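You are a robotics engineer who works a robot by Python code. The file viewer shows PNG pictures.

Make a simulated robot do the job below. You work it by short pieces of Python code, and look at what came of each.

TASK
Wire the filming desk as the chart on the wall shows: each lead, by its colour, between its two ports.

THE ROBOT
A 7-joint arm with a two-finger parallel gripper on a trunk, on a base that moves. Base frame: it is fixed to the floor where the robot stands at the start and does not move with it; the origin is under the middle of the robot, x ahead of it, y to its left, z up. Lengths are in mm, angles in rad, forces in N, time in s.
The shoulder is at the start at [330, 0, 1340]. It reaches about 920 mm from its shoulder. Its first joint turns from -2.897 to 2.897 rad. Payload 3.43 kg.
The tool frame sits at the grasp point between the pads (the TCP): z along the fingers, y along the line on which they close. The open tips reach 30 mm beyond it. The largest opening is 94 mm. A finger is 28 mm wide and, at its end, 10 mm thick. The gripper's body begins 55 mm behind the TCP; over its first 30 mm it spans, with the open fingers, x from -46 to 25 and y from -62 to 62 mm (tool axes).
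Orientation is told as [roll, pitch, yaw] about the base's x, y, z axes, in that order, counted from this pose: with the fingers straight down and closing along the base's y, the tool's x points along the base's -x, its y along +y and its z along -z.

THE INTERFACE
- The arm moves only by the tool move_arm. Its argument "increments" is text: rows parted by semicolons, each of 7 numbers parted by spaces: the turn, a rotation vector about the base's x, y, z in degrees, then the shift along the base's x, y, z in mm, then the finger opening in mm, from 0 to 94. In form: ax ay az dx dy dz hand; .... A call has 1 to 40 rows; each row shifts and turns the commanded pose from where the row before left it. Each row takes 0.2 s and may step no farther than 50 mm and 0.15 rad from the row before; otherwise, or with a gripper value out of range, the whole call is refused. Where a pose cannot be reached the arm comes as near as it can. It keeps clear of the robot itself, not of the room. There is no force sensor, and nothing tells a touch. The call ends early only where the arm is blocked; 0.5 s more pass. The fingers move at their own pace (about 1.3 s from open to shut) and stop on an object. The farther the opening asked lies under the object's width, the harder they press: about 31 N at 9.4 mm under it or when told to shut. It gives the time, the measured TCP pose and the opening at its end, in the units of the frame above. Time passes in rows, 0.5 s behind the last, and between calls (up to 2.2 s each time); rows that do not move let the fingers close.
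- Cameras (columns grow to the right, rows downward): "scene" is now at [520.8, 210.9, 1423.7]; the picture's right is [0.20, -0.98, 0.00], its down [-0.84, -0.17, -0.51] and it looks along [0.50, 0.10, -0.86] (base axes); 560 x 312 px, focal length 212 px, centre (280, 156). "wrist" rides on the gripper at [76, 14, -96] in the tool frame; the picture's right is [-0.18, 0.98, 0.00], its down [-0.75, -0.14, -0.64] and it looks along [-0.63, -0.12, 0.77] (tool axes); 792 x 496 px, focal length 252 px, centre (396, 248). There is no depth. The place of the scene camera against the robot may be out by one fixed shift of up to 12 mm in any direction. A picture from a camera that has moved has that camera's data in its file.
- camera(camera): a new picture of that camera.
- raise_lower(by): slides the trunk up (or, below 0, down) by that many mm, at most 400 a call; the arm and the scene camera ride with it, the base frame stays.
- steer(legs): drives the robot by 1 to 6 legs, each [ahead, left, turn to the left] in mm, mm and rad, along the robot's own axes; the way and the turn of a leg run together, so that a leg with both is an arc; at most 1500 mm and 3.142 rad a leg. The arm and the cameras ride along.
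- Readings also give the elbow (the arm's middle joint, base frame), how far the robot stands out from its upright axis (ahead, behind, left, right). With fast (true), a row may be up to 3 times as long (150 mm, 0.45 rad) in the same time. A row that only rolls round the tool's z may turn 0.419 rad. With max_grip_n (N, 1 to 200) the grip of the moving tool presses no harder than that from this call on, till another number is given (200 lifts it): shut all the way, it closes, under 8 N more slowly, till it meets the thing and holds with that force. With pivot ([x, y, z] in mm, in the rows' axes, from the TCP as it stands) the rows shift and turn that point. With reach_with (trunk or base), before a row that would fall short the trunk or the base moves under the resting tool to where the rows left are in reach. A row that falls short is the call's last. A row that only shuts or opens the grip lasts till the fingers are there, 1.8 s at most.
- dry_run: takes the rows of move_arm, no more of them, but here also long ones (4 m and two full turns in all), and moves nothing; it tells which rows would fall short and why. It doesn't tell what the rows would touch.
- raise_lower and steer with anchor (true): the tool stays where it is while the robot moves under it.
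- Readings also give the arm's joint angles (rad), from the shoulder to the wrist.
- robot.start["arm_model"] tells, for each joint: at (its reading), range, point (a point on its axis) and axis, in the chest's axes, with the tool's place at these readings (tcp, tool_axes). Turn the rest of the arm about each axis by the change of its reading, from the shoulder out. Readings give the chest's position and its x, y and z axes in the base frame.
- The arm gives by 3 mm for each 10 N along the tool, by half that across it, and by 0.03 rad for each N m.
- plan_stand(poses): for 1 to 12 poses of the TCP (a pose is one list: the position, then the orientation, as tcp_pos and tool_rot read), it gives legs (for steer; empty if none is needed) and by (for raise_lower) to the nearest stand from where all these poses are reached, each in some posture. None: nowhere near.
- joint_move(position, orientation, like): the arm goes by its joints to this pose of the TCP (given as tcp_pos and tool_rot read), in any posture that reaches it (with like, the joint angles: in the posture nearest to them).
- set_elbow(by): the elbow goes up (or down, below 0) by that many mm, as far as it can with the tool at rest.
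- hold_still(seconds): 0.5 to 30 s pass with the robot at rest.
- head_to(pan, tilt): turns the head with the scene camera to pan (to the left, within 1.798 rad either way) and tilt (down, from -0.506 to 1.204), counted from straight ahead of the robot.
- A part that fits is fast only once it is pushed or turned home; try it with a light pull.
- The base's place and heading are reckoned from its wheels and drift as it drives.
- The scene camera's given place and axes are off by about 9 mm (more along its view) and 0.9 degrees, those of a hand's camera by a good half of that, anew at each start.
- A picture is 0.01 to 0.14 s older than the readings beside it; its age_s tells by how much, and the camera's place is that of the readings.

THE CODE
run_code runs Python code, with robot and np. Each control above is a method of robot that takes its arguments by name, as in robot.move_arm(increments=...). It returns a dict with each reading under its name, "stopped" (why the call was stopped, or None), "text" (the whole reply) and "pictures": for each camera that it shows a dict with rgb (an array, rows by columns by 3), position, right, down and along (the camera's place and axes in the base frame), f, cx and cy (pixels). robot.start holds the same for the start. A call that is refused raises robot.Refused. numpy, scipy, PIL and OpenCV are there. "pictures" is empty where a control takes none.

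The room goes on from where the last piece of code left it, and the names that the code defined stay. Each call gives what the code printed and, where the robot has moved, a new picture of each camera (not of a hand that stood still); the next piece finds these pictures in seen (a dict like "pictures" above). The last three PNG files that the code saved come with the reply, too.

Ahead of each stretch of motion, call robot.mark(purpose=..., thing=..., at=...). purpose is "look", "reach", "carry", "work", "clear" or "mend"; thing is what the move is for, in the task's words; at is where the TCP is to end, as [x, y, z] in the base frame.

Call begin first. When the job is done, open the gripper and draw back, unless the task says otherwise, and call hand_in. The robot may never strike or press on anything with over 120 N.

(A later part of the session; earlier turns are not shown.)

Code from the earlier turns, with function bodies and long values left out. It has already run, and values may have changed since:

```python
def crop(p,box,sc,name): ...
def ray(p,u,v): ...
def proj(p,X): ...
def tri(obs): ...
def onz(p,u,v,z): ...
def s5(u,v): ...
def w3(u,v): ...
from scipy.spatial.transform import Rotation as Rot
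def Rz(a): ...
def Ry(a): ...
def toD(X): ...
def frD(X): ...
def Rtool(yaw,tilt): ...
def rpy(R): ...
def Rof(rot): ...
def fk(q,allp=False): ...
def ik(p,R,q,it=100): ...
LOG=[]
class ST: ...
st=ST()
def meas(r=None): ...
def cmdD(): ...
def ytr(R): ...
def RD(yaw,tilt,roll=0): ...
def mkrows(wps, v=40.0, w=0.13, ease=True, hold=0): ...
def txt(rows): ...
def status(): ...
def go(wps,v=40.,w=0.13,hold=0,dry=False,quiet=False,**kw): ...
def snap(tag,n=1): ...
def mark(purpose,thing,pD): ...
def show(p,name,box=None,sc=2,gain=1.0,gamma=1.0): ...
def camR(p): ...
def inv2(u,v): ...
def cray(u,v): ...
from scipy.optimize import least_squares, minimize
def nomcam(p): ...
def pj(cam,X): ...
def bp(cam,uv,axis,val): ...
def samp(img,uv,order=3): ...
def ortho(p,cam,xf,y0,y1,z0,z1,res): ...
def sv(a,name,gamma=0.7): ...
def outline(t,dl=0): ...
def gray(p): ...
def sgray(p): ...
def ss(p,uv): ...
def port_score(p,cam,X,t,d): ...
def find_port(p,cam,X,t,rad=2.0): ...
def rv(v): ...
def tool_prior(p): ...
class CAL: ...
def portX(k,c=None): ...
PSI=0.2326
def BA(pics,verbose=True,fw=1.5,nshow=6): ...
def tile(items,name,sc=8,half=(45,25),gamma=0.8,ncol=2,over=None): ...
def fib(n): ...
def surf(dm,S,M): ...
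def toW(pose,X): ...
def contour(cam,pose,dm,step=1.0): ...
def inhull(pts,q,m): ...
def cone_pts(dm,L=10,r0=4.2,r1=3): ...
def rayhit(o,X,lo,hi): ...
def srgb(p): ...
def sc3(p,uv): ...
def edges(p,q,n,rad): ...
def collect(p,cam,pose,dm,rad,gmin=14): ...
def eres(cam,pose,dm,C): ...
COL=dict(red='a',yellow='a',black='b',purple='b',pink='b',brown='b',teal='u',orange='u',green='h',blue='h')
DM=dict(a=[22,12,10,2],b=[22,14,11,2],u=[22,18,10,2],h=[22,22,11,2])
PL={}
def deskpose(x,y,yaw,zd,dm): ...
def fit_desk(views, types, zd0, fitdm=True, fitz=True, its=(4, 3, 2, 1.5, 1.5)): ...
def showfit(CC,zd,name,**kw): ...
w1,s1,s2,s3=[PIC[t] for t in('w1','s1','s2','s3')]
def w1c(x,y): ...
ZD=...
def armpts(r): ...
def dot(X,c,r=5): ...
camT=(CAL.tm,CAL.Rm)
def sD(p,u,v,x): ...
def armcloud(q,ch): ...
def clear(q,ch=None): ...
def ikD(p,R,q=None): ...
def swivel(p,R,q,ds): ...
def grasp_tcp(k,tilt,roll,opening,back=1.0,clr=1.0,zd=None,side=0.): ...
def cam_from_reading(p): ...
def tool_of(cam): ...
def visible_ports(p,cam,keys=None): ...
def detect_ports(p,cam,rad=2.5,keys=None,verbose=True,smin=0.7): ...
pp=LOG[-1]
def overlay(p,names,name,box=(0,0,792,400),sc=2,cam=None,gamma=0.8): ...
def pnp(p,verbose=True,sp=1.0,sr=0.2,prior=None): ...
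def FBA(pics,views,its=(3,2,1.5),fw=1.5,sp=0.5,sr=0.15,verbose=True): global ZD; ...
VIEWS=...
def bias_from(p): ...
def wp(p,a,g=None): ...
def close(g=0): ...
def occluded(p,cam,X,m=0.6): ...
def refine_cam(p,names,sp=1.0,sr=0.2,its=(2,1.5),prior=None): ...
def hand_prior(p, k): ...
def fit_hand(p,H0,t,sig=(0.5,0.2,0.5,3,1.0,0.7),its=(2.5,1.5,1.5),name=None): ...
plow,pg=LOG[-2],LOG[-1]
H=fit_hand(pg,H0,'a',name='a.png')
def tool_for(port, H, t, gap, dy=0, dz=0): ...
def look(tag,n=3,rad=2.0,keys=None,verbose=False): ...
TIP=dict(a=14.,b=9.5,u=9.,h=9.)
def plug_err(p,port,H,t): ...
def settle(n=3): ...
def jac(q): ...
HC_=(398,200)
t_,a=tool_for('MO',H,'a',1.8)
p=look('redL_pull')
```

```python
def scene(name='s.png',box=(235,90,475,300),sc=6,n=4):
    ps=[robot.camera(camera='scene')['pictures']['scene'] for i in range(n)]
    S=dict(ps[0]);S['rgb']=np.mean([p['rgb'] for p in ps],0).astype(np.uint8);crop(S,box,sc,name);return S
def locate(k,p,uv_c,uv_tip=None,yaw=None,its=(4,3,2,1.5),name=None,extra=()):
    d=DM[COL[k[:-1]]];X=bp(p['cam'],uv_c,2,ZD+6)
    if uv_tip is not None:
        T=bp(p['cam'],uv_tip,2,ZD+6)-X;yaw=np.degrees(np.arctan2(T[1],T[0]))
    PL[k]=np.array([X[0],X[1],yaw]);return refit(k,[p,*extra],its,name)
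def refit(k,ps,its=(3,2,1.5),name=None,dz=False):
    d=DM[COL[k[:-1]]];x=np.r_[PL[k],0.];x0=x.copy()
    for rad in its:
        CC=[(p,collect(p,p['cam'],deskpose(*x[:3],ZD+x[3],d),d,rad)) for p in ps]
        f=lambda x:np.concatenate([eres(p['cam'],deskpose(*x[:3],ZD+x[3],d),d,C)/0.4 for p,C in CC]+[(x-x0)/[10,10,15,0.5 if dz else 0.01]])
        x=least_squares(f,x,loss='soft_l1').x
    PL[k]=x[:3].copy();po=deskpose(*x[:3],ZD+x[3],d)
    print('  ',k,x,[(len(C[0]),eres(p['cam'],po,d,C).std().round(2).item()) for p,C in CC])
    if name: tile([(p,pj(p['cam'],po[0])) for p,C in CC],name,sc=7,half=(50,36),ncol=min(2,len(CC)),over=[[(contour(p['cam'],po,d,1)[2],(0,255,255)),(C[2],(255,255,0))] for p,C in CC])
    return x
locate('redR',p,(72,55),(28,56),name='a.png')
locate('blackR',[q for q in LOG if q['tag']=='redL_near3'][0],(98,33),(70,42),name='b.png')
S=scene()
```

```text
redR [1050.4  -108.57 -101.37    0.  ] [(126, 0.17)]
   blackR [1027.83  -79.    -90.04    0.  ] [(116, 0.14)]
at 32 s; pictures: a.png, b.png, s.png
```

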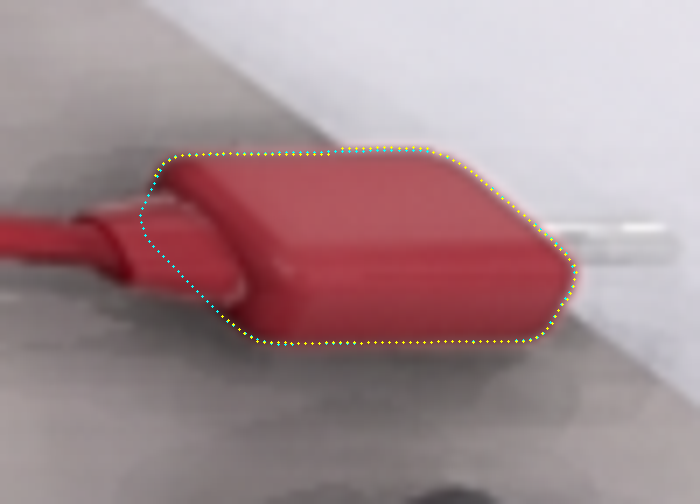

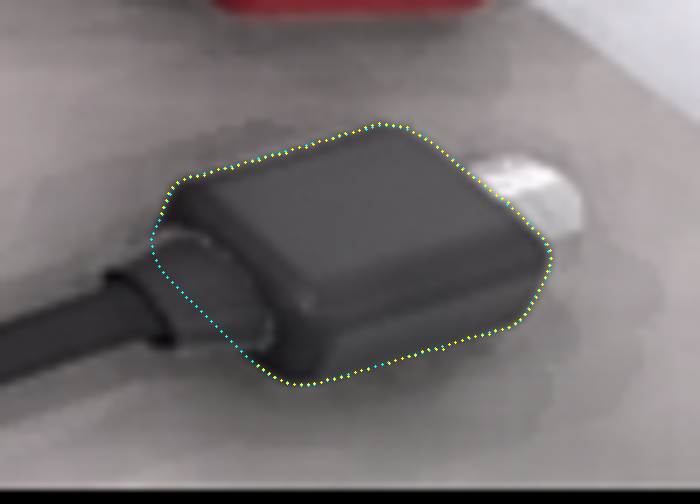

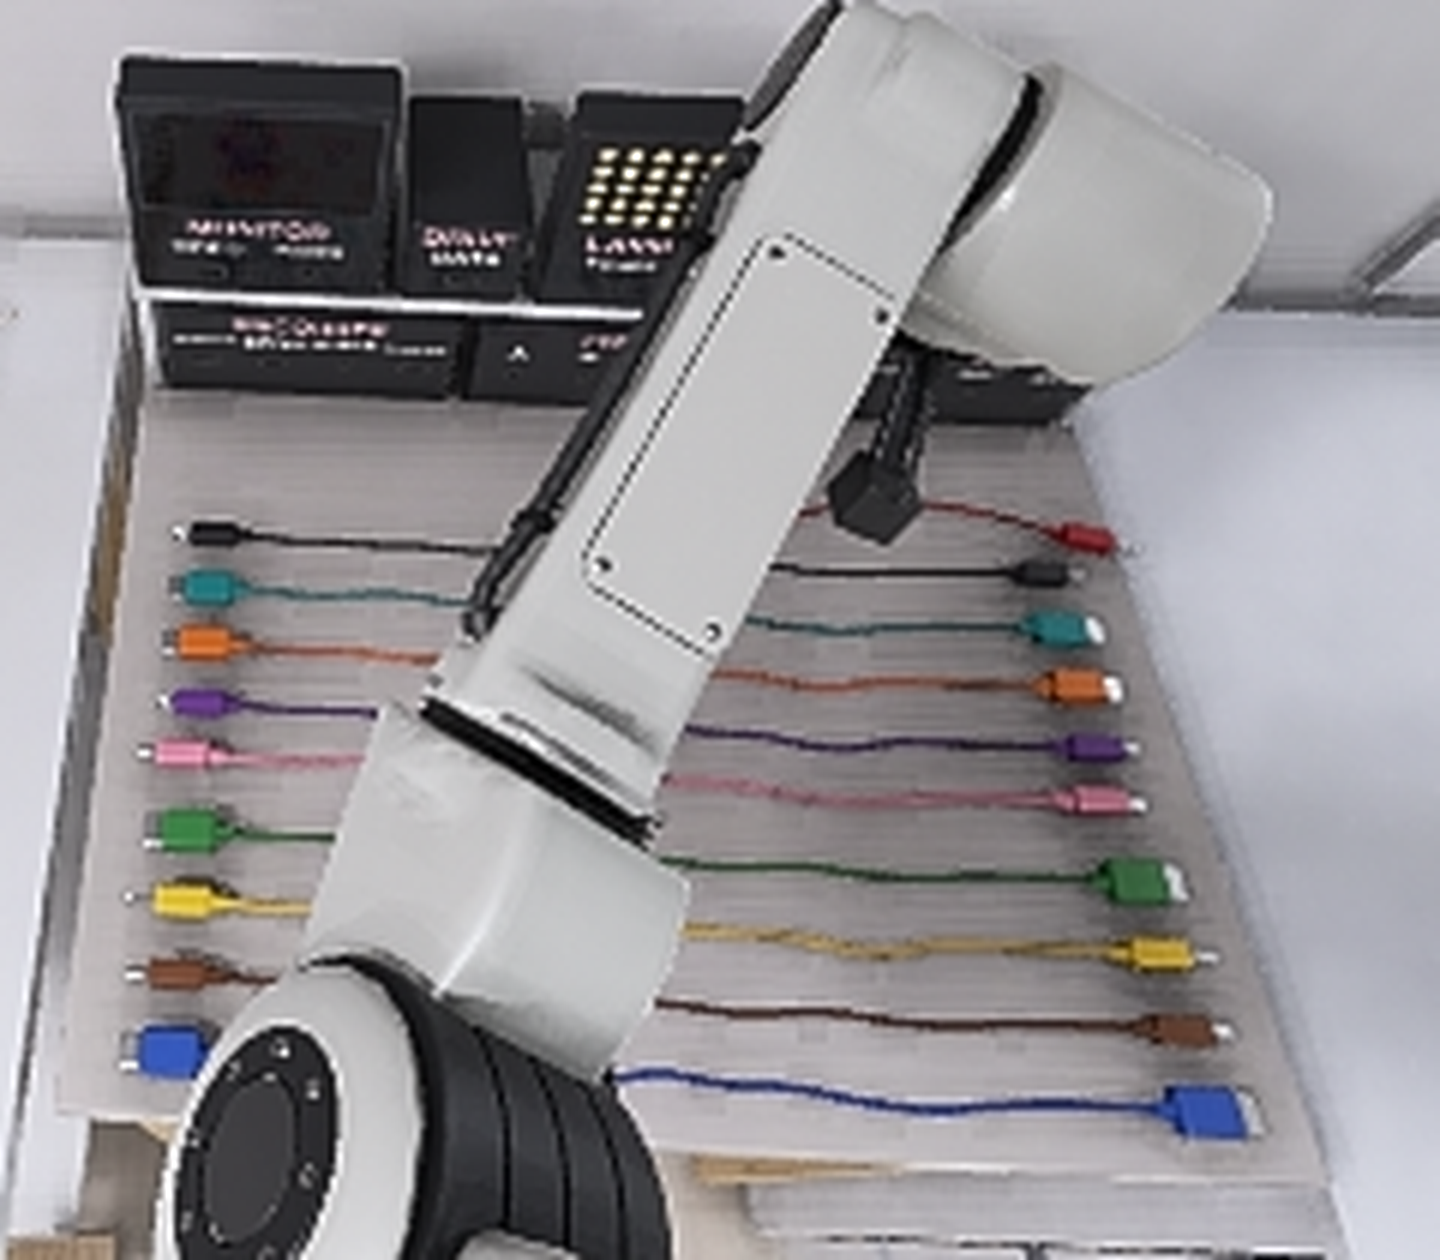

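```python
print(bp(camT,(480-450/10,240-376/10),0,17.),bp(camT,(480-285/10,240-370/10),0,17.),bp(camT,(480-645/10,240-320/10),0,17.),bp(camT,(480-395/10,240-385/10),0,14.))
for yaw,tilt,roll in[(-101,27,8),(-95,27,8),(-95,27,10),(-90,27,8)]:
    R=RD(yaw,tilt,roll);P=[1050,-94,835];q,e,el=ikD(P,R);print(yaw,tilt,roll)
    for q,el in swivel(P,R,q,[1.2,0.9,0.6,0.3]): print('   ',q,el.round(),clear(q)[:2])
# shelf front and desk edge
for uv in[(792-1200/2,400-205/2),(792-1584/2,400-295/2),(792-1200/2,400-255/2),(792-1584/2,400-370/2)]: print(bp(pp['cam'],uv,0,1118.5))
h=[q for q in LOG if q['tag']=='redL_hov'][0]
for uv in[(650-100/3,330-467/3),(650-100/3,330-512/3),(650-1300/3,330-290/3),(650-1300/3,330-318/3)]: print(bp(h['cam'],uv,0,1118.5))
print('edge',bp(h['cam'],(10,10),2,ZD),bp(h['cam'],(180,145),2,ZD),bp(w1['cam'],w1c(1476,775),2,ZD),bp(w1['cam'],w1c(1270,205),2,ZD))
```

```text
[17.   17.14 -2.43] [17.   23.73 -5.05] [17.    8.55 -4.47] [14.   19.99  2.68]
-101 27 8
    [-0.41  0.74  1.2   1.03 -1.13 -1.14  1.4 ] [ 782.  197. 1074.] (np.float64(0.0), array([1120.,   67.,  965.]))
    [-0.33  0.62  0.9   1.05 -0.92 -1.26  1.47] [ 761.  173. 1051.] (np.float64(3.1), array([1117.,   80.,  981.]))
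    [-0.21  0.53  0.6   1.08 -0.75 -1.36  1.54] [ 745.  148. 1036.] (np.float64(10.1), array([1110.,   79.,  967.]))
    [-0.05  0.48  0.3   1.1  -0.61 -1.43  1.62] [ 733.  124. 1027.] (np.float64(16.6), array([1103.,   85.,  968.]))
-95 27 8
    [-0.44  0.71  1.2   1.08 -1.07 -1.12  1.27] [ 774.  201. 1068.] (np.float64(4.4), array([1116.,   71.,  984.]))
    [-0.35  0.59  0.9   1.11 -0.87 -1.24  1.35] [ 752.  175. 1044.] (np.float64(11.4), array([1109.,   79.,  985.]))
    [-0.22  0.5   0.6   1.13 -0.71 -1.33  1.43] [ 735.  149. 1030.] (np.float64(18.5), array([1102.,   78.,  970.]))
    [-0.06  0.45  0.3   1.15 -0.58 -1.4   1.51] [ 723.  125. 1021.] (np.float64(25.3), array([1095.,   84.,  970.]))
-95 27 10
    [-0.46  0.69  1.2   1.11 -1.03 -1.1   1.27] [ 768.  203. 1064.] (np.float64(9.7), array([1110.,   71.,  985.]))
    [-0.37  0.57  0.9   1.14 -0.85 -1.22  1.36] [ 745.  176. 1040.] (np.float64(17.2), array([1103.,   80.,  986.]))
    [-0.23  0.48  0.6   1.16 -0.7  -1.31  1.44] [ 729.  150. 1026.] (np.float64(24.3), array([1096.,   79.,  970.]))
    [-0.06  0.43  0.3   1.18 -0.58 -1.37  1.52] [ 717.  125. 1017.] (np.float64(31.2), array([1089.,   84.,  970.]))
-90 27 8
    [-0.46  0.69  1.2   1.12 -1.01 -1.1   1.16] [ 768.  203. 1063.] (np.float64(10.5), array([1110.,   68.,  989.]))
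    [-0.37  0.56  0.9   1.15 -0.83 -1.22  1.25] [ 744.  176. 1039.] (np.float64(18.2), array([1102.,   77.,  989.]))
    [-0.23  0.48  0.6   1.17 -0.68 -1.31  1.34] [ 728.  149. 1025.] (np.float64(25.3), array([1095.,   77.,  973.]))
    [-0.06  0.42  0.3   1.19 -0.56 -1.37  1.42] [ 715.  124. 1017.] (np.float64(32.3), array([1088.,   82.,  973.]))
[1118.5   297.17  894.44]
[1118.5   256.89  892.04]
[1118.5   294.72  886.51]
[1118.5   254.67  885.34]
[1118.5   229.32  899.73]
[1118.5   233.63  888.1 ]
[1118.5   -71.02  895.66]
[1118.5   -72.64  886.86]
edge [1005.92 -115.71  799.35] [1110.29 -119.86  799.35] [ 852.64 -130.3   799.35] [1130.39 -132.26  799.35]
at 32 s; pictures: none, as the robot has not moved
```

```python
def occluded(p,cam,X,m=0.6):
    Xt=((X-cam[0])@cam[1])@CAL.Rm.T+CAL.tm;g=p['grip']/2+0.6;o=np.zeros(len(X),bool)
    for s in(1,-1):
        for lo,hi in(([-14-m,g-m*0.5,-60],[14+m,g+10+m,30+m]),([13,g-2.0-m,-60],[17.5+m,g+13+m,-1+m]),([-17.5-m,g,-60],[17.5+m,g+15+m,0+m]),([-17.5-m,g,-60],[17.5+m,g+20+m,-25])):
            lo=np.array(lo,float);hi=np.array(hi,float)
            if s<0: lo[1],hi[1]=-hi[1],-lo[1]
            o|=rayhit(CAL.tm,Xt,lo,hi)
    o|=rayhit(CAL.tm,Xt,np.array([-46,-50,-120.]),np.array([26,50,-54.]))
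    return o
def grasp_tcp(k,tilt,roll,opening,back=2.0,clr=1.0,side=0.,dyaw=0.):
    x,y,yaw=PL[k];dm=DM[COL[k[:-1]]]
    c=np.array([x,y,ZD+6]);A=Rz(np.radians(yaw));piv=c-A[:,0]*6
    yaw=yaw+dyaw;A=Rz(np.radians(yaw));c=piv+A[:,0]*6;R=RD(yaw,tilt,roll)
    low=min((R@np.array([14,s*(opening/2+6),30]))[2] for s in(1,-1))
    fx=(A.T@R@np.array([-14,0,30]))[0]
    p=c+A[:,0]*(13-back-fx);p[2]=ZD+clr-low
    s=((c-p)@R[:,1])/(A[:,1]@R[:,1])
    return p+A[:,1]*(s+side),np.array([yaw,tilt,roll])
DONE={'MO':'redL'}
def release(thing,opening):
    mark('clear',thing,cmdD()[0]+[-18,0,26])
    r=robot.move_arm(increments='0 0 0 0 0 0 %.1f'%opening);st.r=r;st.g=opening;status()
B0=np.array([0.5,0.7,-1.4]);st.bp=B0.copy();st.ba=np.array([-.1,0.05,0])
release('red lead at MIC OUT',20)
p=look('redL_rel')
g,a=grasp_tcp('redR',27,10,20,dyaw=6);print(g,a)
mark('reach','red lead, right plug',g)
p0=cmdD()[0]
go([(p0+[-14,0,26],(0,30,0),20),([1035,-35,945],(-50,28,5),20),wp(g+[-9,3,27],a,20)],v=35,hold=1)
print(clear(st.r['joint angles']))
p=look('redR_pre');overlay(p,['redR','blackR','tealR'],'a.png',(200,60,620,320),3)
```

```text
t 32.8 tcpD [1086.91   84.33  946.2 ] [-0.21 29.62  0.  ] err [ 0.61  0.26 -1.22] [-0.02 -0.15 -0.2 ] grip 19.4 stop None q [-0.827, 0.691, 1.197, 1.688, -0.422, -1.443, -0.499]
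  vis [1086.6    83.97  947.01] [-0.19 29.67  0.12] -cmd [ 0.3  -0.11 -0.42] [-0.   -0.1  -0.08] -read [-0.37  0.29  0.59] n 14 rms 0.07
[1047.1   -93.13  835.71] [-95.37  27.    10.  ]
t 36.7 tcpD [1038.09  -90.53  864.4 ] [-95.49  26.97   9.98] err [0.49 0.3  0.29] [-0.22  0.02 -0.02] grip 19.4 stop None q [-0.559, 0.82, 1.433, 1.243, -1.157, -1.061, 1.133]
(np.float64(11.5), array([1108.,   66., 1021.]), array([1015.,    7., 1045.]), np.float64(935.0))
  vis [1038.14  -88.98  864.73] [-95.48  26.91  10.09] -cmd [0.55 1.85 0.62] [-0.22 -0.04  0.09] -read [ 0.53  0.5  -0.09] n 3 rms 0.04
at 37 s; pictures: scene, wrist, a.png
```

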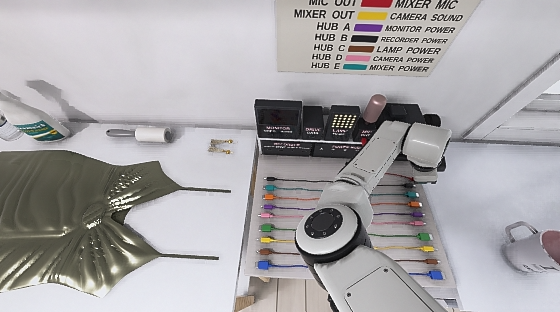

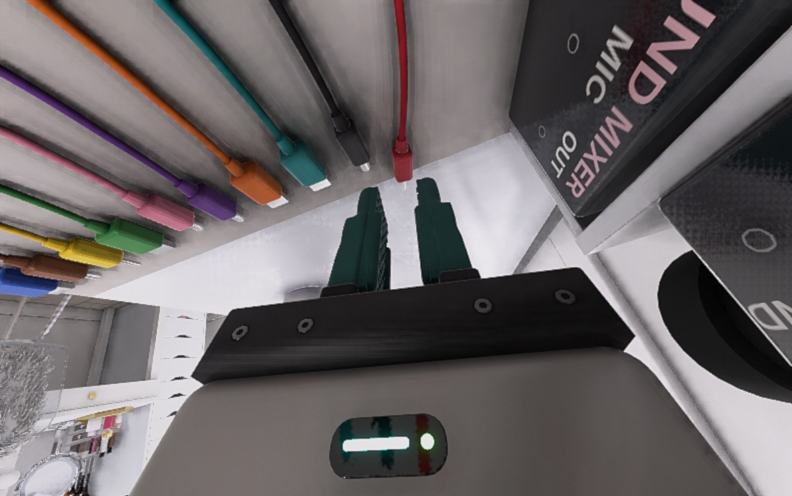

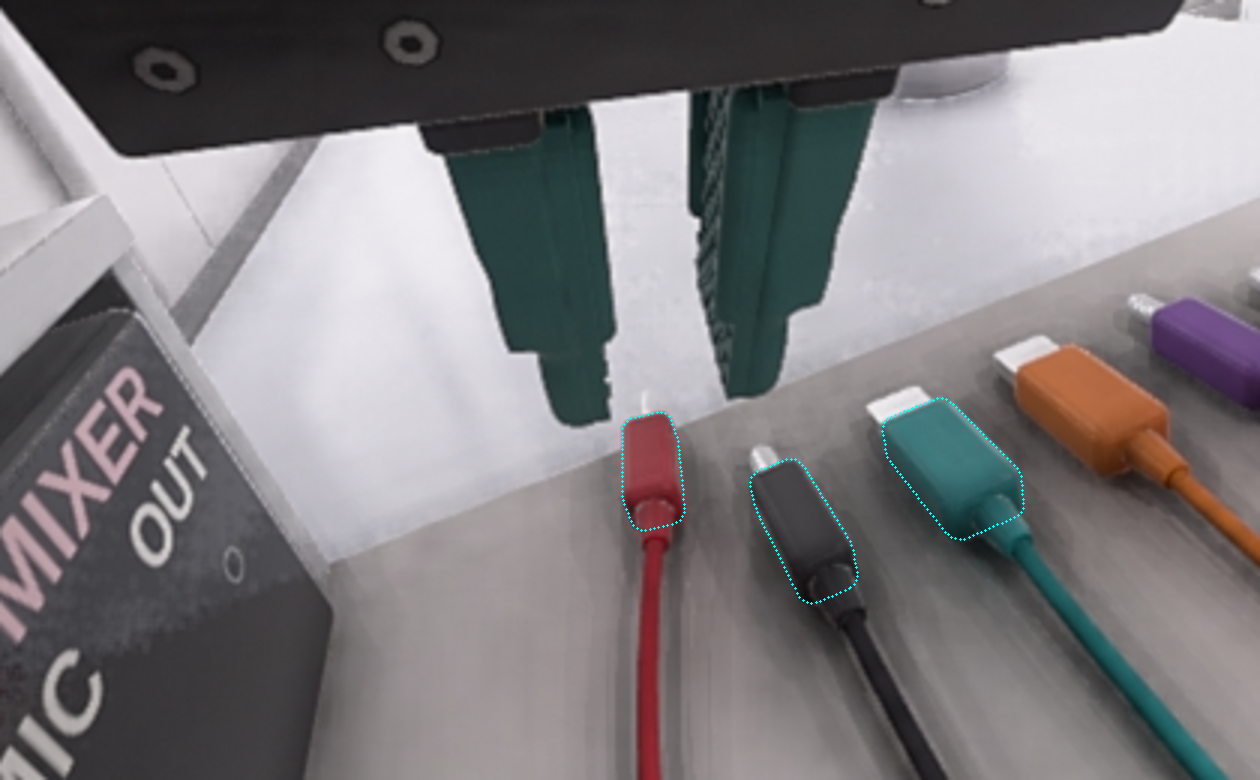

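```python
pa=LOG[-1];print(st.r['elbow'])
st.r=robot.set_elbow(by=-75);status();print(st.r['elbow'],clear(st.r['joint angles']))
pr_=look('redR_pre2')
PL['redR0']=None;PL.pop('redR0')
V2=dict(VIEWS);V2.pop('redR');V2['blackR']=V2['blackR']+[pr_];V2['tealR']=V2['tealR']+[pr_];V2['orangeR']=[w1,pr_];V2['purpleR']=[w1,pr_]
locate('greenR',pr_,(130,235),yaw=-90,name='b.png');V2['greenR']=[w1,pr_]
hv1=[q for q in LOG if q['tag']=='redL_hov1'][0];in4=[q for q in LOG if q['tag']=='redL_rel'][0]
CC=FBA([w1,s1,s2,s3,pp,hv1,in4,pa,pr_],V2,its=(2,1.5),sp=0.6,sr=0.15,fw=1.0)
refit('redR',[pr_],name='a.png')
```

```text
[704.2, 407.5, 1092.5]
t 38.2 tcpD [1036.55  -90.06  864.7 ] [-95.43  26.96   9.88] err [-1.04  0.77  0.59] [-0.16  0.01 -0.12] grip 19.4 stop None q [-0.333, 0.478, 0.714, 1.295, -0.724, -1.386, 1.37]
[667.5, 327.6, 1023.9] (np.float64(31.3), array([1089.,   80., 1006.]), array([1012.,    6., 1045.]), np.float64(934.0))
  vis [1037.26  -89.69  865.02] [-95.35  26.99   9.89] -cmd [-0.34  1.14  0.91] [-0.09  0.04 -0.11] -read [0.79 0.37 0.25] n 2 rms 0.00
   greenR [874.32 -77.85 -85.86  -0.  ] [(108, 0.43)]
w1 [-0.49  0.05 -0.76 -0.1   0.04 -0.06] rms 0.124
s1 [ 0.34 -0.07 -0.04  0.11  0.06  0.23] rms 0.051
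s2 [-0.43 -0.09  0.12  0.08  0.05 -0.03] rms 0.052
s3 [-0.03  0.06 -0.14 -0.2  -0.01 -0.01] rms 0.041
redL_pre [ 0.55 -0.14  0.41  0.02 -0.14 -0.05] rms 0.04
redL_hov1 [ 0.36 -0.   -0.42 -0.11  0.03 -0.1 ] rms 0.056
redL_rel [-0.45  0.11  0.59  0.12 -0.08  0.  ] rms 0.047
redR_pre [ 0.09  0.12 -0.03 -0.05 -0.02  0.06] rms 0.036
redR_pre2 [ 0.25 -0.03  0.18 -0.05 -0.15  0.06] rms 0.04
x [  -2.29   -4.14   -3.61    0.25    0.39   -0.25 1118.65   -0.23  837.44  916.47   -0.01  799.55] 
sd [0.22 0.23 0.4  0.07 0.13 0.08 0.42 0.13 0.49 0.43 0.03 0.53]
{'MV': 360.0, 'MP': 315.27, 'DD': 238.27, 'LP': 162.31, 'MO': 85.23, 'CV': 26.18, 'CP': -11.74, 'CS': -49.84, 'RM': 369.2, 'RD': 331.22, 'RP': 293.21, 'RC': 255.29, 'HA': 199.31, 'HB': 161.25, 'HC': 123.28, 'HD': 85.28, 'HE': 47.23, 'XP': -7.89, 'XM': -47.88, 'XO': -87.99}
{'a': array([25.3 , 11.42, 11.58,  2.71]), 'b': array([25.31, 11.36, 11.59,  2.69]), 'u': array([25.22, 15.77, 11.8 ,  2.8 ]), 'h': array([25.39, 19.01, 11.93,  2.9 ])}
redL [1057.65  359.08   90.43] [0.16, 0.13, 0.29]
blackL [1026.55  359.1    90.2 ] [0.15, 0.12, 0.19]
blackR [1027.41  -79.01  -90.  ] [0.14, 0.16, 0.19, 0.34]
tealL [995.83 358.69  90.47] [0.2]
orangeL [964.95 358.47  90.71] [0.23]
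purpleL [933.61 358.77  88.78] [0.36]
tealR [996.22 -78.94 -90.29] [0.15, 0.21, 0.24]
orangeR [965.34 -79.1  -89.19] [0.27, 0.25]
purpleR [934.37 -78.97 -87.62] [0.33, 0.33]
greenR [872.61 -78.96 -87.21] [0.27, 0.31]
yellowR [841.28 -79.2  -89.47] [0.19]
brownR [810.23 -79.11 -89.71] [0.26]
fing [ 0.39  0.01  0.59  1.25  0.11  0.53 -0.76 -0.1  -0.71 -0.1   0.57 -0.49]
   redR [1049.96 -108.68 -101.28   -0.  ] [(85, 0.28)]
at 38 s; pictures: scene, wrist, b.png, a.png
```

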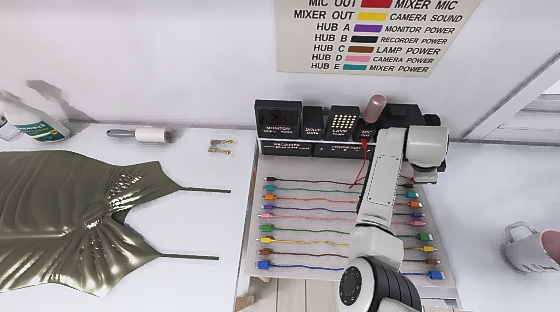

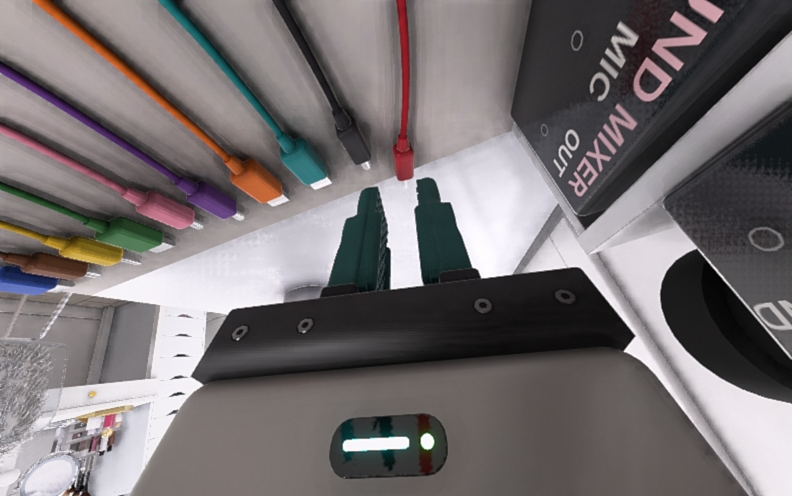

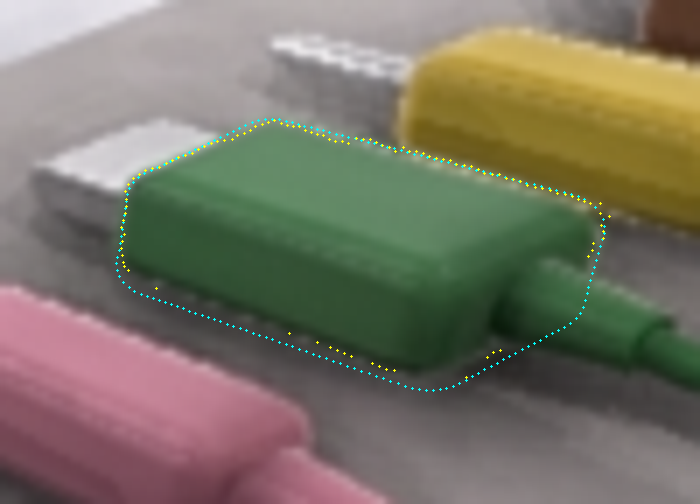

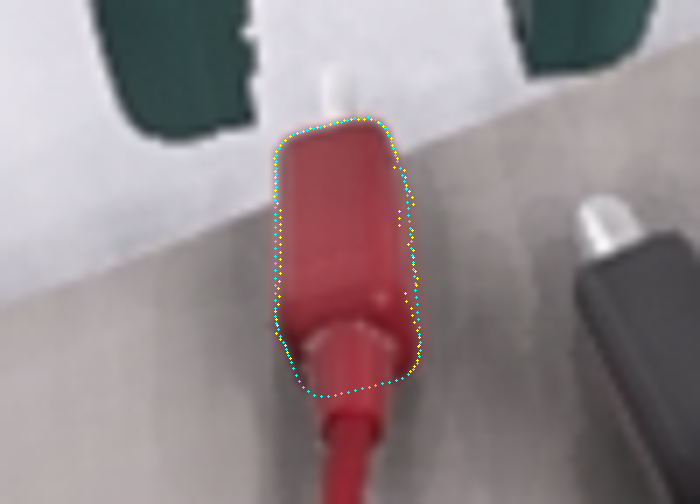

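```python
DM['a']=np.array([25.5,11.6,11.65,2.9]);DM['b']=DM['a'].copy();DM['u']=np.array([25.5,15.7,11.7,2.9]);DM['h']=np.array([25.5,19.5,11.7,2.9])
def run(rows,**kw):
    r=robot.move_arm(increments=txt(rows),**kw);st.r=r
    if r['stopped']:
        print('STOPPED',r['text']); st.p=np.array(r['tcp_pos'],float); st.R=Rof(r['tool_rot'])
    status();return r
def grasp(g,a,opening,v=14):
    rows,st.p,st.R,st.g=mkrows([wp(g,a,opening)],v=v,hold=1)
    rows.append(np.r_[np.zeros(6),0]);st.g=0;run(rows)
print(bias_from(pr_));st.bp=np.array([0.2,1.2,0.3])
g,a=grasp_tcp('redR',27,10,19,dyaw=6,clr=0.8);print(g,a)
grasp(g,a,19.9)
pg=look('redR_grip');refine_cam(pg,['blackR','tealR','orangeR']);print(clear(st.r['joint angles']))
def hand_prior(p,k):
    tp,tR=tool_of(p['cam']);d=DM[COL[k[:-1]]];c,A=deskpose(*PL[k],ZD,d);c[2]=ZD+6
    a=ytr(tR);B=Rz(np.radians(a[0]));c=c-A[:,0]*6+B[:,0]*6
    c=c+[0,0,(d[1]/2-2)*np.sin(abs(np.radians(a[2])))]
    ct=tR.T@(c-tp);print('  off-centre before closing %.2f'%ct[1],'yaw diff %.1f'%(a[0]-PL[k][2]))
    ct=tR.T@(c-B[:,1]*ct[1]/(B[:,1]@tR[:,1])-tp);ct[1]=0
    ax=tR.T@B[:,0];ax[1]=0;ax/=np.linalg.norm(ax);y=np.array([0,1.,0]);Hh=(ct,np.c_[ax,y,np.cross(ax,y)])
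    q=Hh[1].T@(np.array([-14,0,30])-ct);q2=Hh[1].T@(np.array([14,0,30])-ct);print('  finger front corner behind body front %.1f, low corner'%(13-q[0]),q2)
    return Hh
H0=hand_prior(pg,'redR');H=fit_hand(pg,H0,'a',name='a.png')
```

```text
(array([-0.88,  0.74,  0.84]), array([-0.05,  0.06, -0.03]))
[1046.69  -93.25  835.63] [-95.28  27.    10.  ]
t 39.9 tcpD [1046.73  -94.83  836.2 ] [-95.31  27.31   9.85] err [ 0.24 -0.38  0.87] [-0.08  0.37 -0.18] grip 11.2 stop None q [-0.288, 0.499, 0.7, 1.164, -0.747, -1.293, 1.421]
  vis [1046.79  -94.92  836.75] [-95.32  27.31   9.85] -cmd [ 0.3  -0.47  1.42] [-0.09  0.38 -0.18] -read [0.66 0.64 0.33] n 2 rms 0.01
refined [ 0.66  0.66  0.39 -0.32 -0.03 -0.08] [1046.79  -94.9   836.81] [-95.35  27.48   9.88] [0.7, 0.66, 0.48]
(np.float64(26.3), array([1094.,   78.,  971.]), array([1022.,    2., 1016.]), np.float64(905.0))
  off-centre before closing -0.26 yaw diff 5.9
  finger front corner behind body front 0.2, low corner [-12.03   0.    -2.01]
in hand: d [ 0.12 -0.11 -0.12 -0.17  1.12 -0.19] sd [0.41 0.09 0.29 1.96 0.96 0.48] n 48 rms 0.4
at 40 s; pictures: scene, wrist, a.png
```

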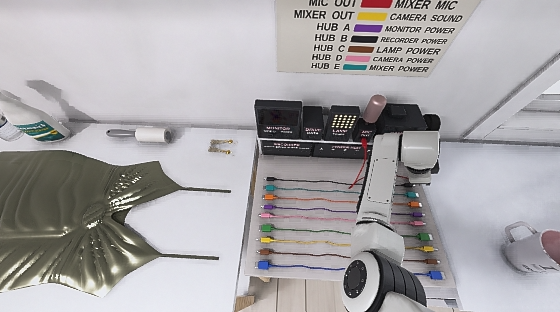

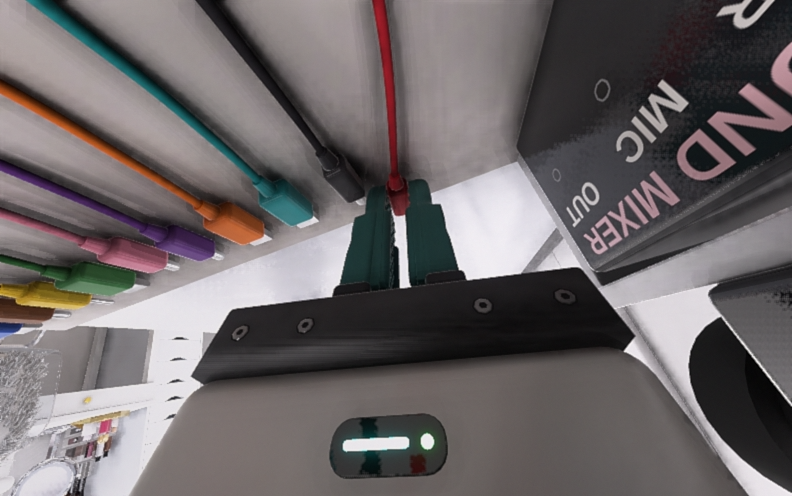

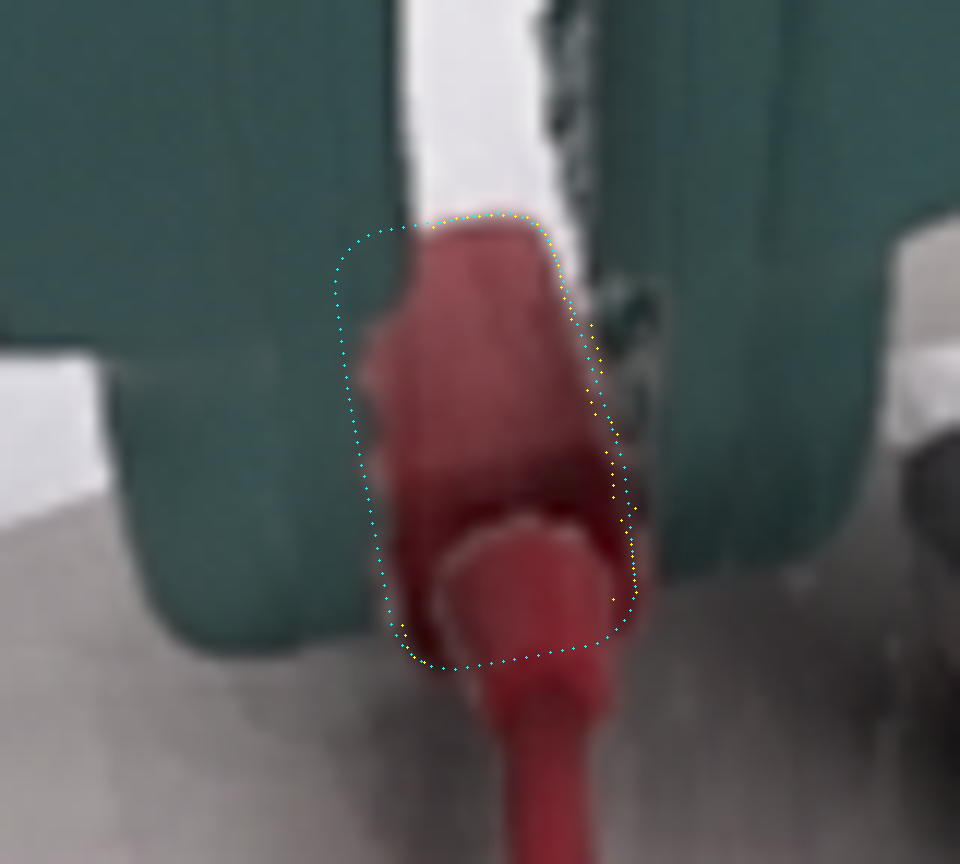

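```python
overlay(pg,['blackR','tealR','orangeR','purpleR'],'a.png',(130,130,390,280),6)
print(pg['f32'].shape)
ps=[robot.camera(camera='wrist')['pictures']['wrist'] for i in range(3)]
print([np.abs(a['rgb'].astype(float)-pg['f32']).mean().round(2) for a in ps],[a['age_s'] for a in ps])
p=look('redR_grip2');refine_cam(p,['blackR','tealR','orangeR'],its=(3,2,1.5,1.5))
```

```text
(496, 792, 3)
[np.float64(8.0), np.float64(1.74), np.float64(8.0)] [0.031, 0.031, 0.031]
  vis [1046.79  -94.92  836.75] [-95.32  27.31   9.85] -cmd [ 0.3  -0.47  1.42] [-0.09  0.38 -0.18] -read [0.66 0.64 0.33] n 2 rms 0.01
refined [ 0.47  0.78  0.44 -0.19 -0.3   0.28] [1046.59  -94.78  836.86] [-95.17  27.39  10.03] [1.02, 0.52, 0.52]
at 40 s; pictures: a.png
```

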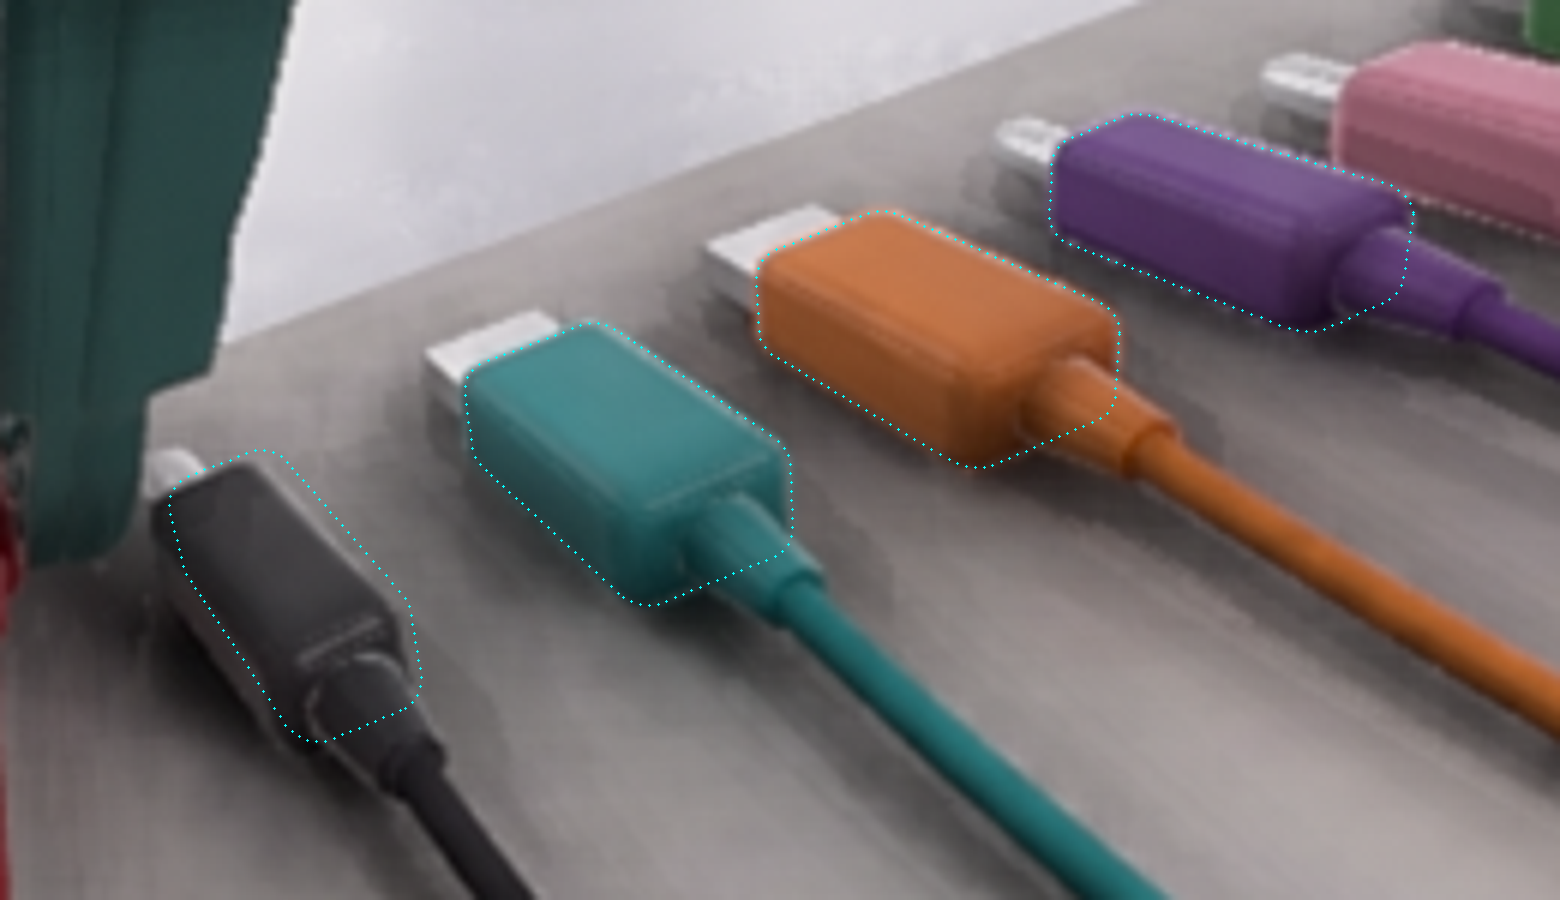

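```python
refine_cam(pg,['tealR','orangeR','purpleR'],its=(3,2,1.5));refit('blackR',[pg],its=(5,4,3,2,1.5))
H0=hand_prior(pg,'redR');H=fit_hand(pg,H0,'a',sig=(0.5,0.1,0.5,3,0.7,0.4))
def carry(via,port,H,t,thing,tipgap=4.0,run_in=9.0,v=35,off=(0,0,0)):
    mark('carry',thing,tool_for(port,H,t,0)[0])
    h0,a=tool_for(port,H,t,TIP[t]+tipgap+run_in);h1,a=tool_for(port,H,t,TIP[t]+tipgap)
    rows,st.p,st.R,st.g=mkrows(list(via)+[wp(h0+off,a,0)],v=v)
    r2,st.p,st.R,st.g=mkrows([wp(h1,a,0)],v=4.0,hold=1)
    rows+=r2;print('rows',len(rows));run(rows)
st.bp=np.array([0.5,0.7,-0.8]);st.ba=np.array([-.1,0.05,0])
p0=cmdD()[0]
carry([(p0+[-6,3,26],(-92,27,10),0),([1040,-66,878],(-40,27,4),0)],'XM',H,'a','red lead to MIXER MIC')
p=look('redR_hov');plug_err(p,'XM',H,'a')
def hand_tiles(ps,name='b.png'): tile([(q,HC_) for q in ps],name,sc=8,half=(30,34),gamma=0.55,ncol=len(ps))
hand_tiles([pg,p]);fit_hand(p,H,'a');show(p,'a.png',(150,0,792,330),2,gamma=0.7)
```

```text
refined [ 0.61  0.68  0.34 -0.11 -0.14  0.12] [1046.73  -94.88  836.76] [-95.27  27.35   9.94] [0.63, 0.57, 0.49]
   blackR [1029.34  -78.04  -86.82   -0.  ] [(104, 0.17)]
  off-centre before closing -0.23 yaw diff 6.0
  finger front corner behind body front 0.3, low corner [-12.12   0.    -2.07]
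in hand: d [-0.08 -0.12 -0.22 -0.18  0.51  0.05] sd [0.41 0.08 0.27 1.81 0.7  0.34] n 49 rms 0.39
rows 20
t 44.0 tcpD [1073.62  -47.25  867.9 ] [-0.09 27.62 -0.1 ] err [-0.34  1.3  -1.48] [-0.27 -0.19 -0.1 ] grip 11.1 stop None q [-0.133, 0.367, 0.492, 1.527, -0.002, -1.398, -0.374]
  vis [1073.82  -48.75  868.51] [-0.12 27.67 -0.15] -cmd [-0.14 -0.2  -0.87] [-0.3  -0.14 -0.15] -read [ 0.45 -0.51  0.25] n 5 rms 0.02
  XM: tip [-4.74 -1.13 -0.21] gap 18.74 yaw -0.20 pitch -0.19 roll -0.33
in hand: d [-0.03 -0.06 -0.2  -2.34  0.42  0.36] sd [0.4  0.1  0.3  1.99 0.81 0.6 ] n 45 rms 0.2
at 44 s; pictures: scene, wrist, b.png, a.png
```

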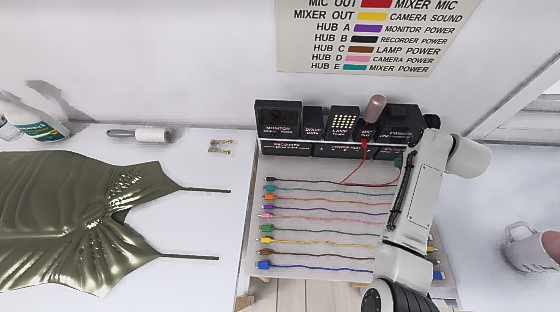

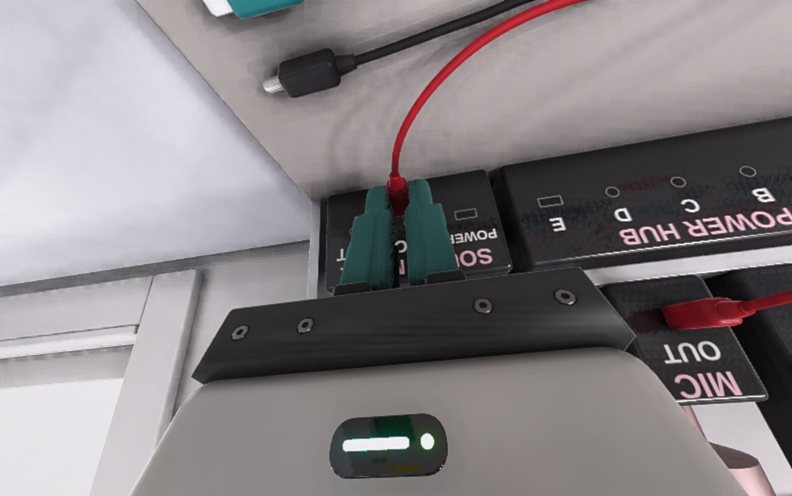

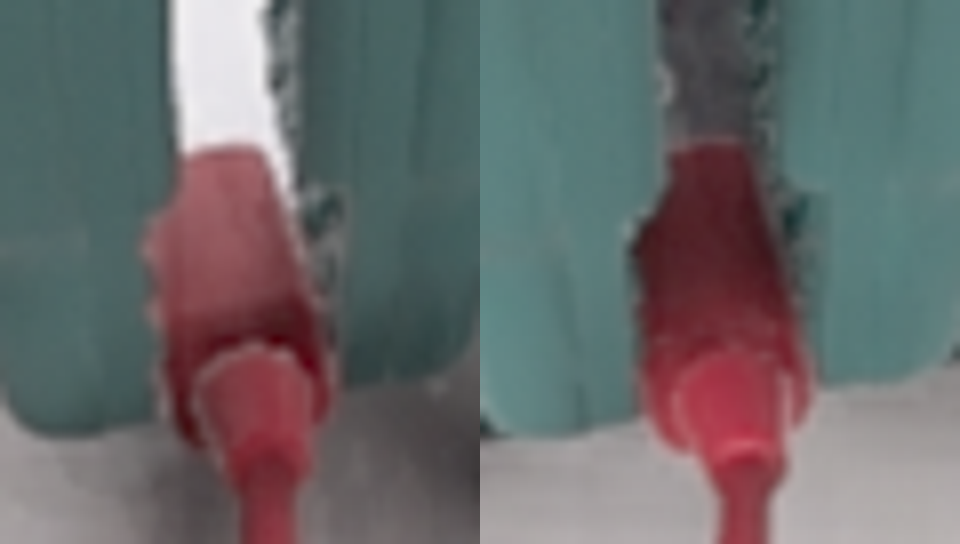

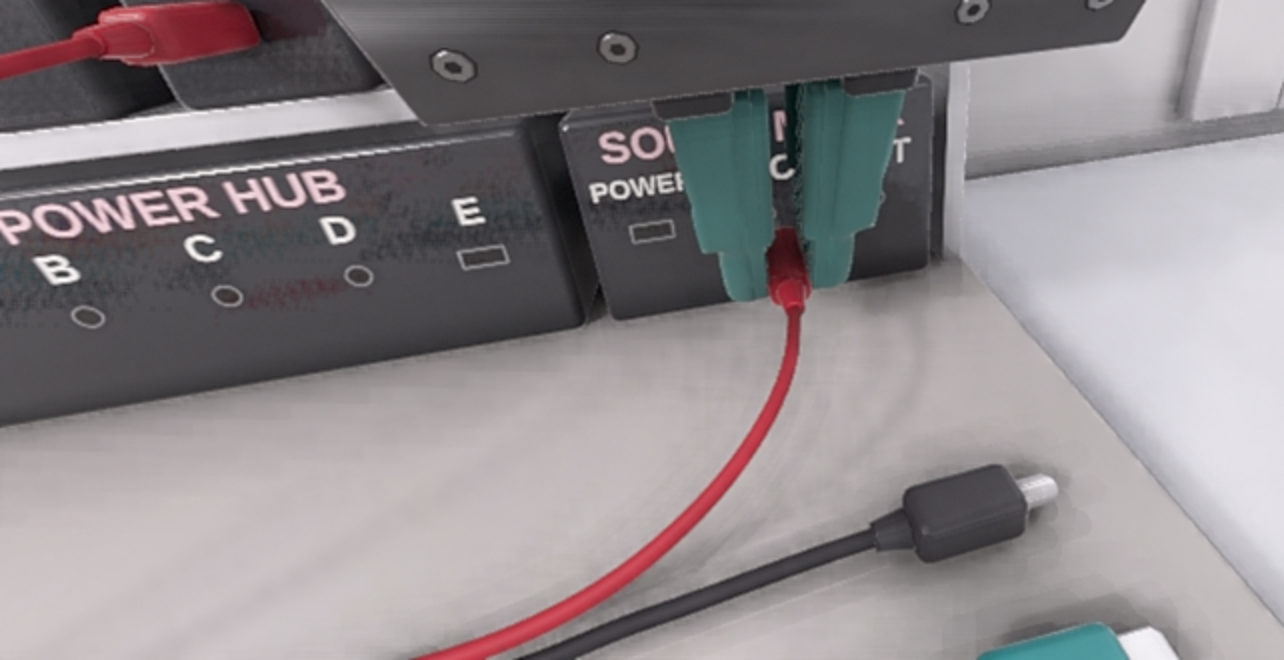

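```python
def approach(p,port,H,t,tag,tipgap=1.0,mix=0.0):
    b=st.bp.copy();bias_from(p);st.bp=st.bp*(1-mix)+b*mix
    t_,a=tool_for(port,H,t,TIP[t]+tipgap)
    go([wp(t_,a,0)],v=2.0,hold=1)
    p=look(tag);return p,plug_err(p,port,H,t)
mark('work','red lead into MIXER MIC',tool_for('XM',H,'a',0)[0])
p,e=approach(p,'XM',H,'a','redR_near')
```

```text
t 44.9 tcpD [1078.29  -46.2   868.6 ] [ 0.42 27.67  0.  ] err [ 0.7   1.44 -0.86] [ 0.04 -0.33 -0.15] grip 11.1 stop None q [-0.131, 0.377, 0.489, 1.515, -0.002, -1.398, -0.379]
  vis [1078.09  -47.1   868.64] [ 0.46 27.69 -0.08] -cmd [ 0.5   0.54 -0.82] [ 0.08 -0.31 -0.23] -read [-0.07 -0.26  0.61] n 4 rms 0.02
  XM: tip [-0.45  0.97 -0.06] gap 14.45 yaw 0.38 pitch -0.17 roll -0.26
at 45 s; pictures: scene, wrist
```

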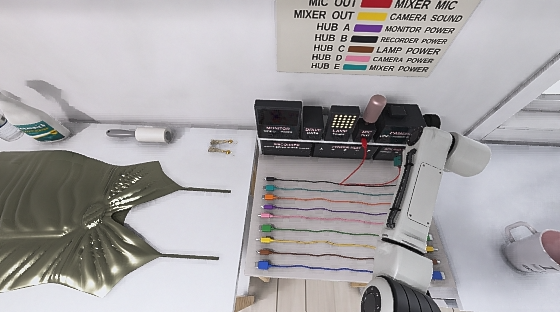

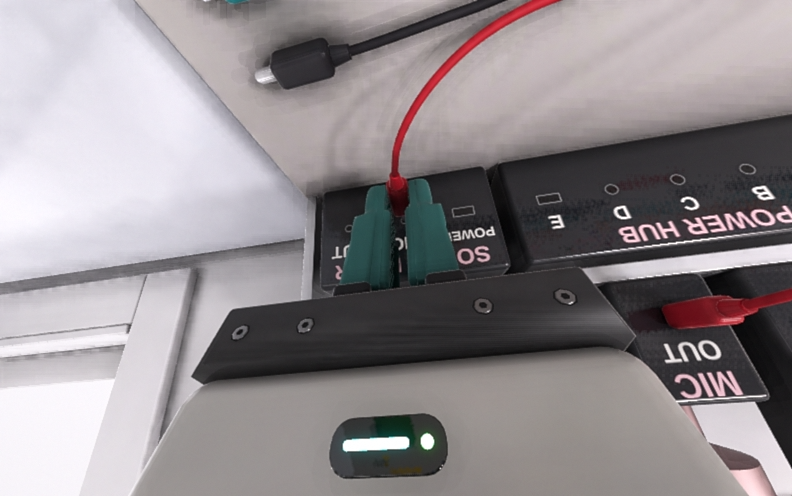

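```python
def path_rows(pts):
    # one row for each (posD, angles, opening), no smoothing
    rows=[]
    for p,a,g in pts:
        P=frD(p);R=Rz(PSI)@RD(*a);g=st.g if g is None else g
        rows.append(np.r_[np.degrees(Rot.from_matrix(R@st.R.T).as_rotvec()),P-st.p,g]);st.p,st.R,st.g=P,R,g
    return rows
def push(port,H,t,gaps,**kw):
    run(path_rows([wp(*tool_for(port,H,t,g,**kw),0) for g in gaps]))
st.bp=np.array([0.4,0.45,-0.8]);st.ba=np.array([0.,-0.25,-0.15])
push('XM',H,'a',[14.3,13.5,12,10.5,9,9])
p=look('redR_in1');plug_err(p,'XM',H,'a');hand_tiles([pg,LOG[-2],p])
```

```text
t 46.2 tcpD [1083.05  -46.92  868.2 ] [ 0.13 27.9   0.1 ] err [-0.01  1.36 -1.18] [ 0.05 -0.21 -0.05] grip 11.1 stop None q [-0.126, 0.389, 0.487, 1.494, -0.003, -1.382, -0.375]
  vis [1082.92  -47.29  868.13] [ 0.09 27.96  0.04] -cmd [-0.14  0.99 -1.25] [ 0.01 -0.15 -0.11] -read [0.39 0.08 0.19] n 5 rms 0.02
  XM: tip [ 4.52  0.57 -0.38] gap 9.48 yaw 0.01 pitch 0.10 roll -0.15
at 46 s; pictures: scene, wrist, b.png
```

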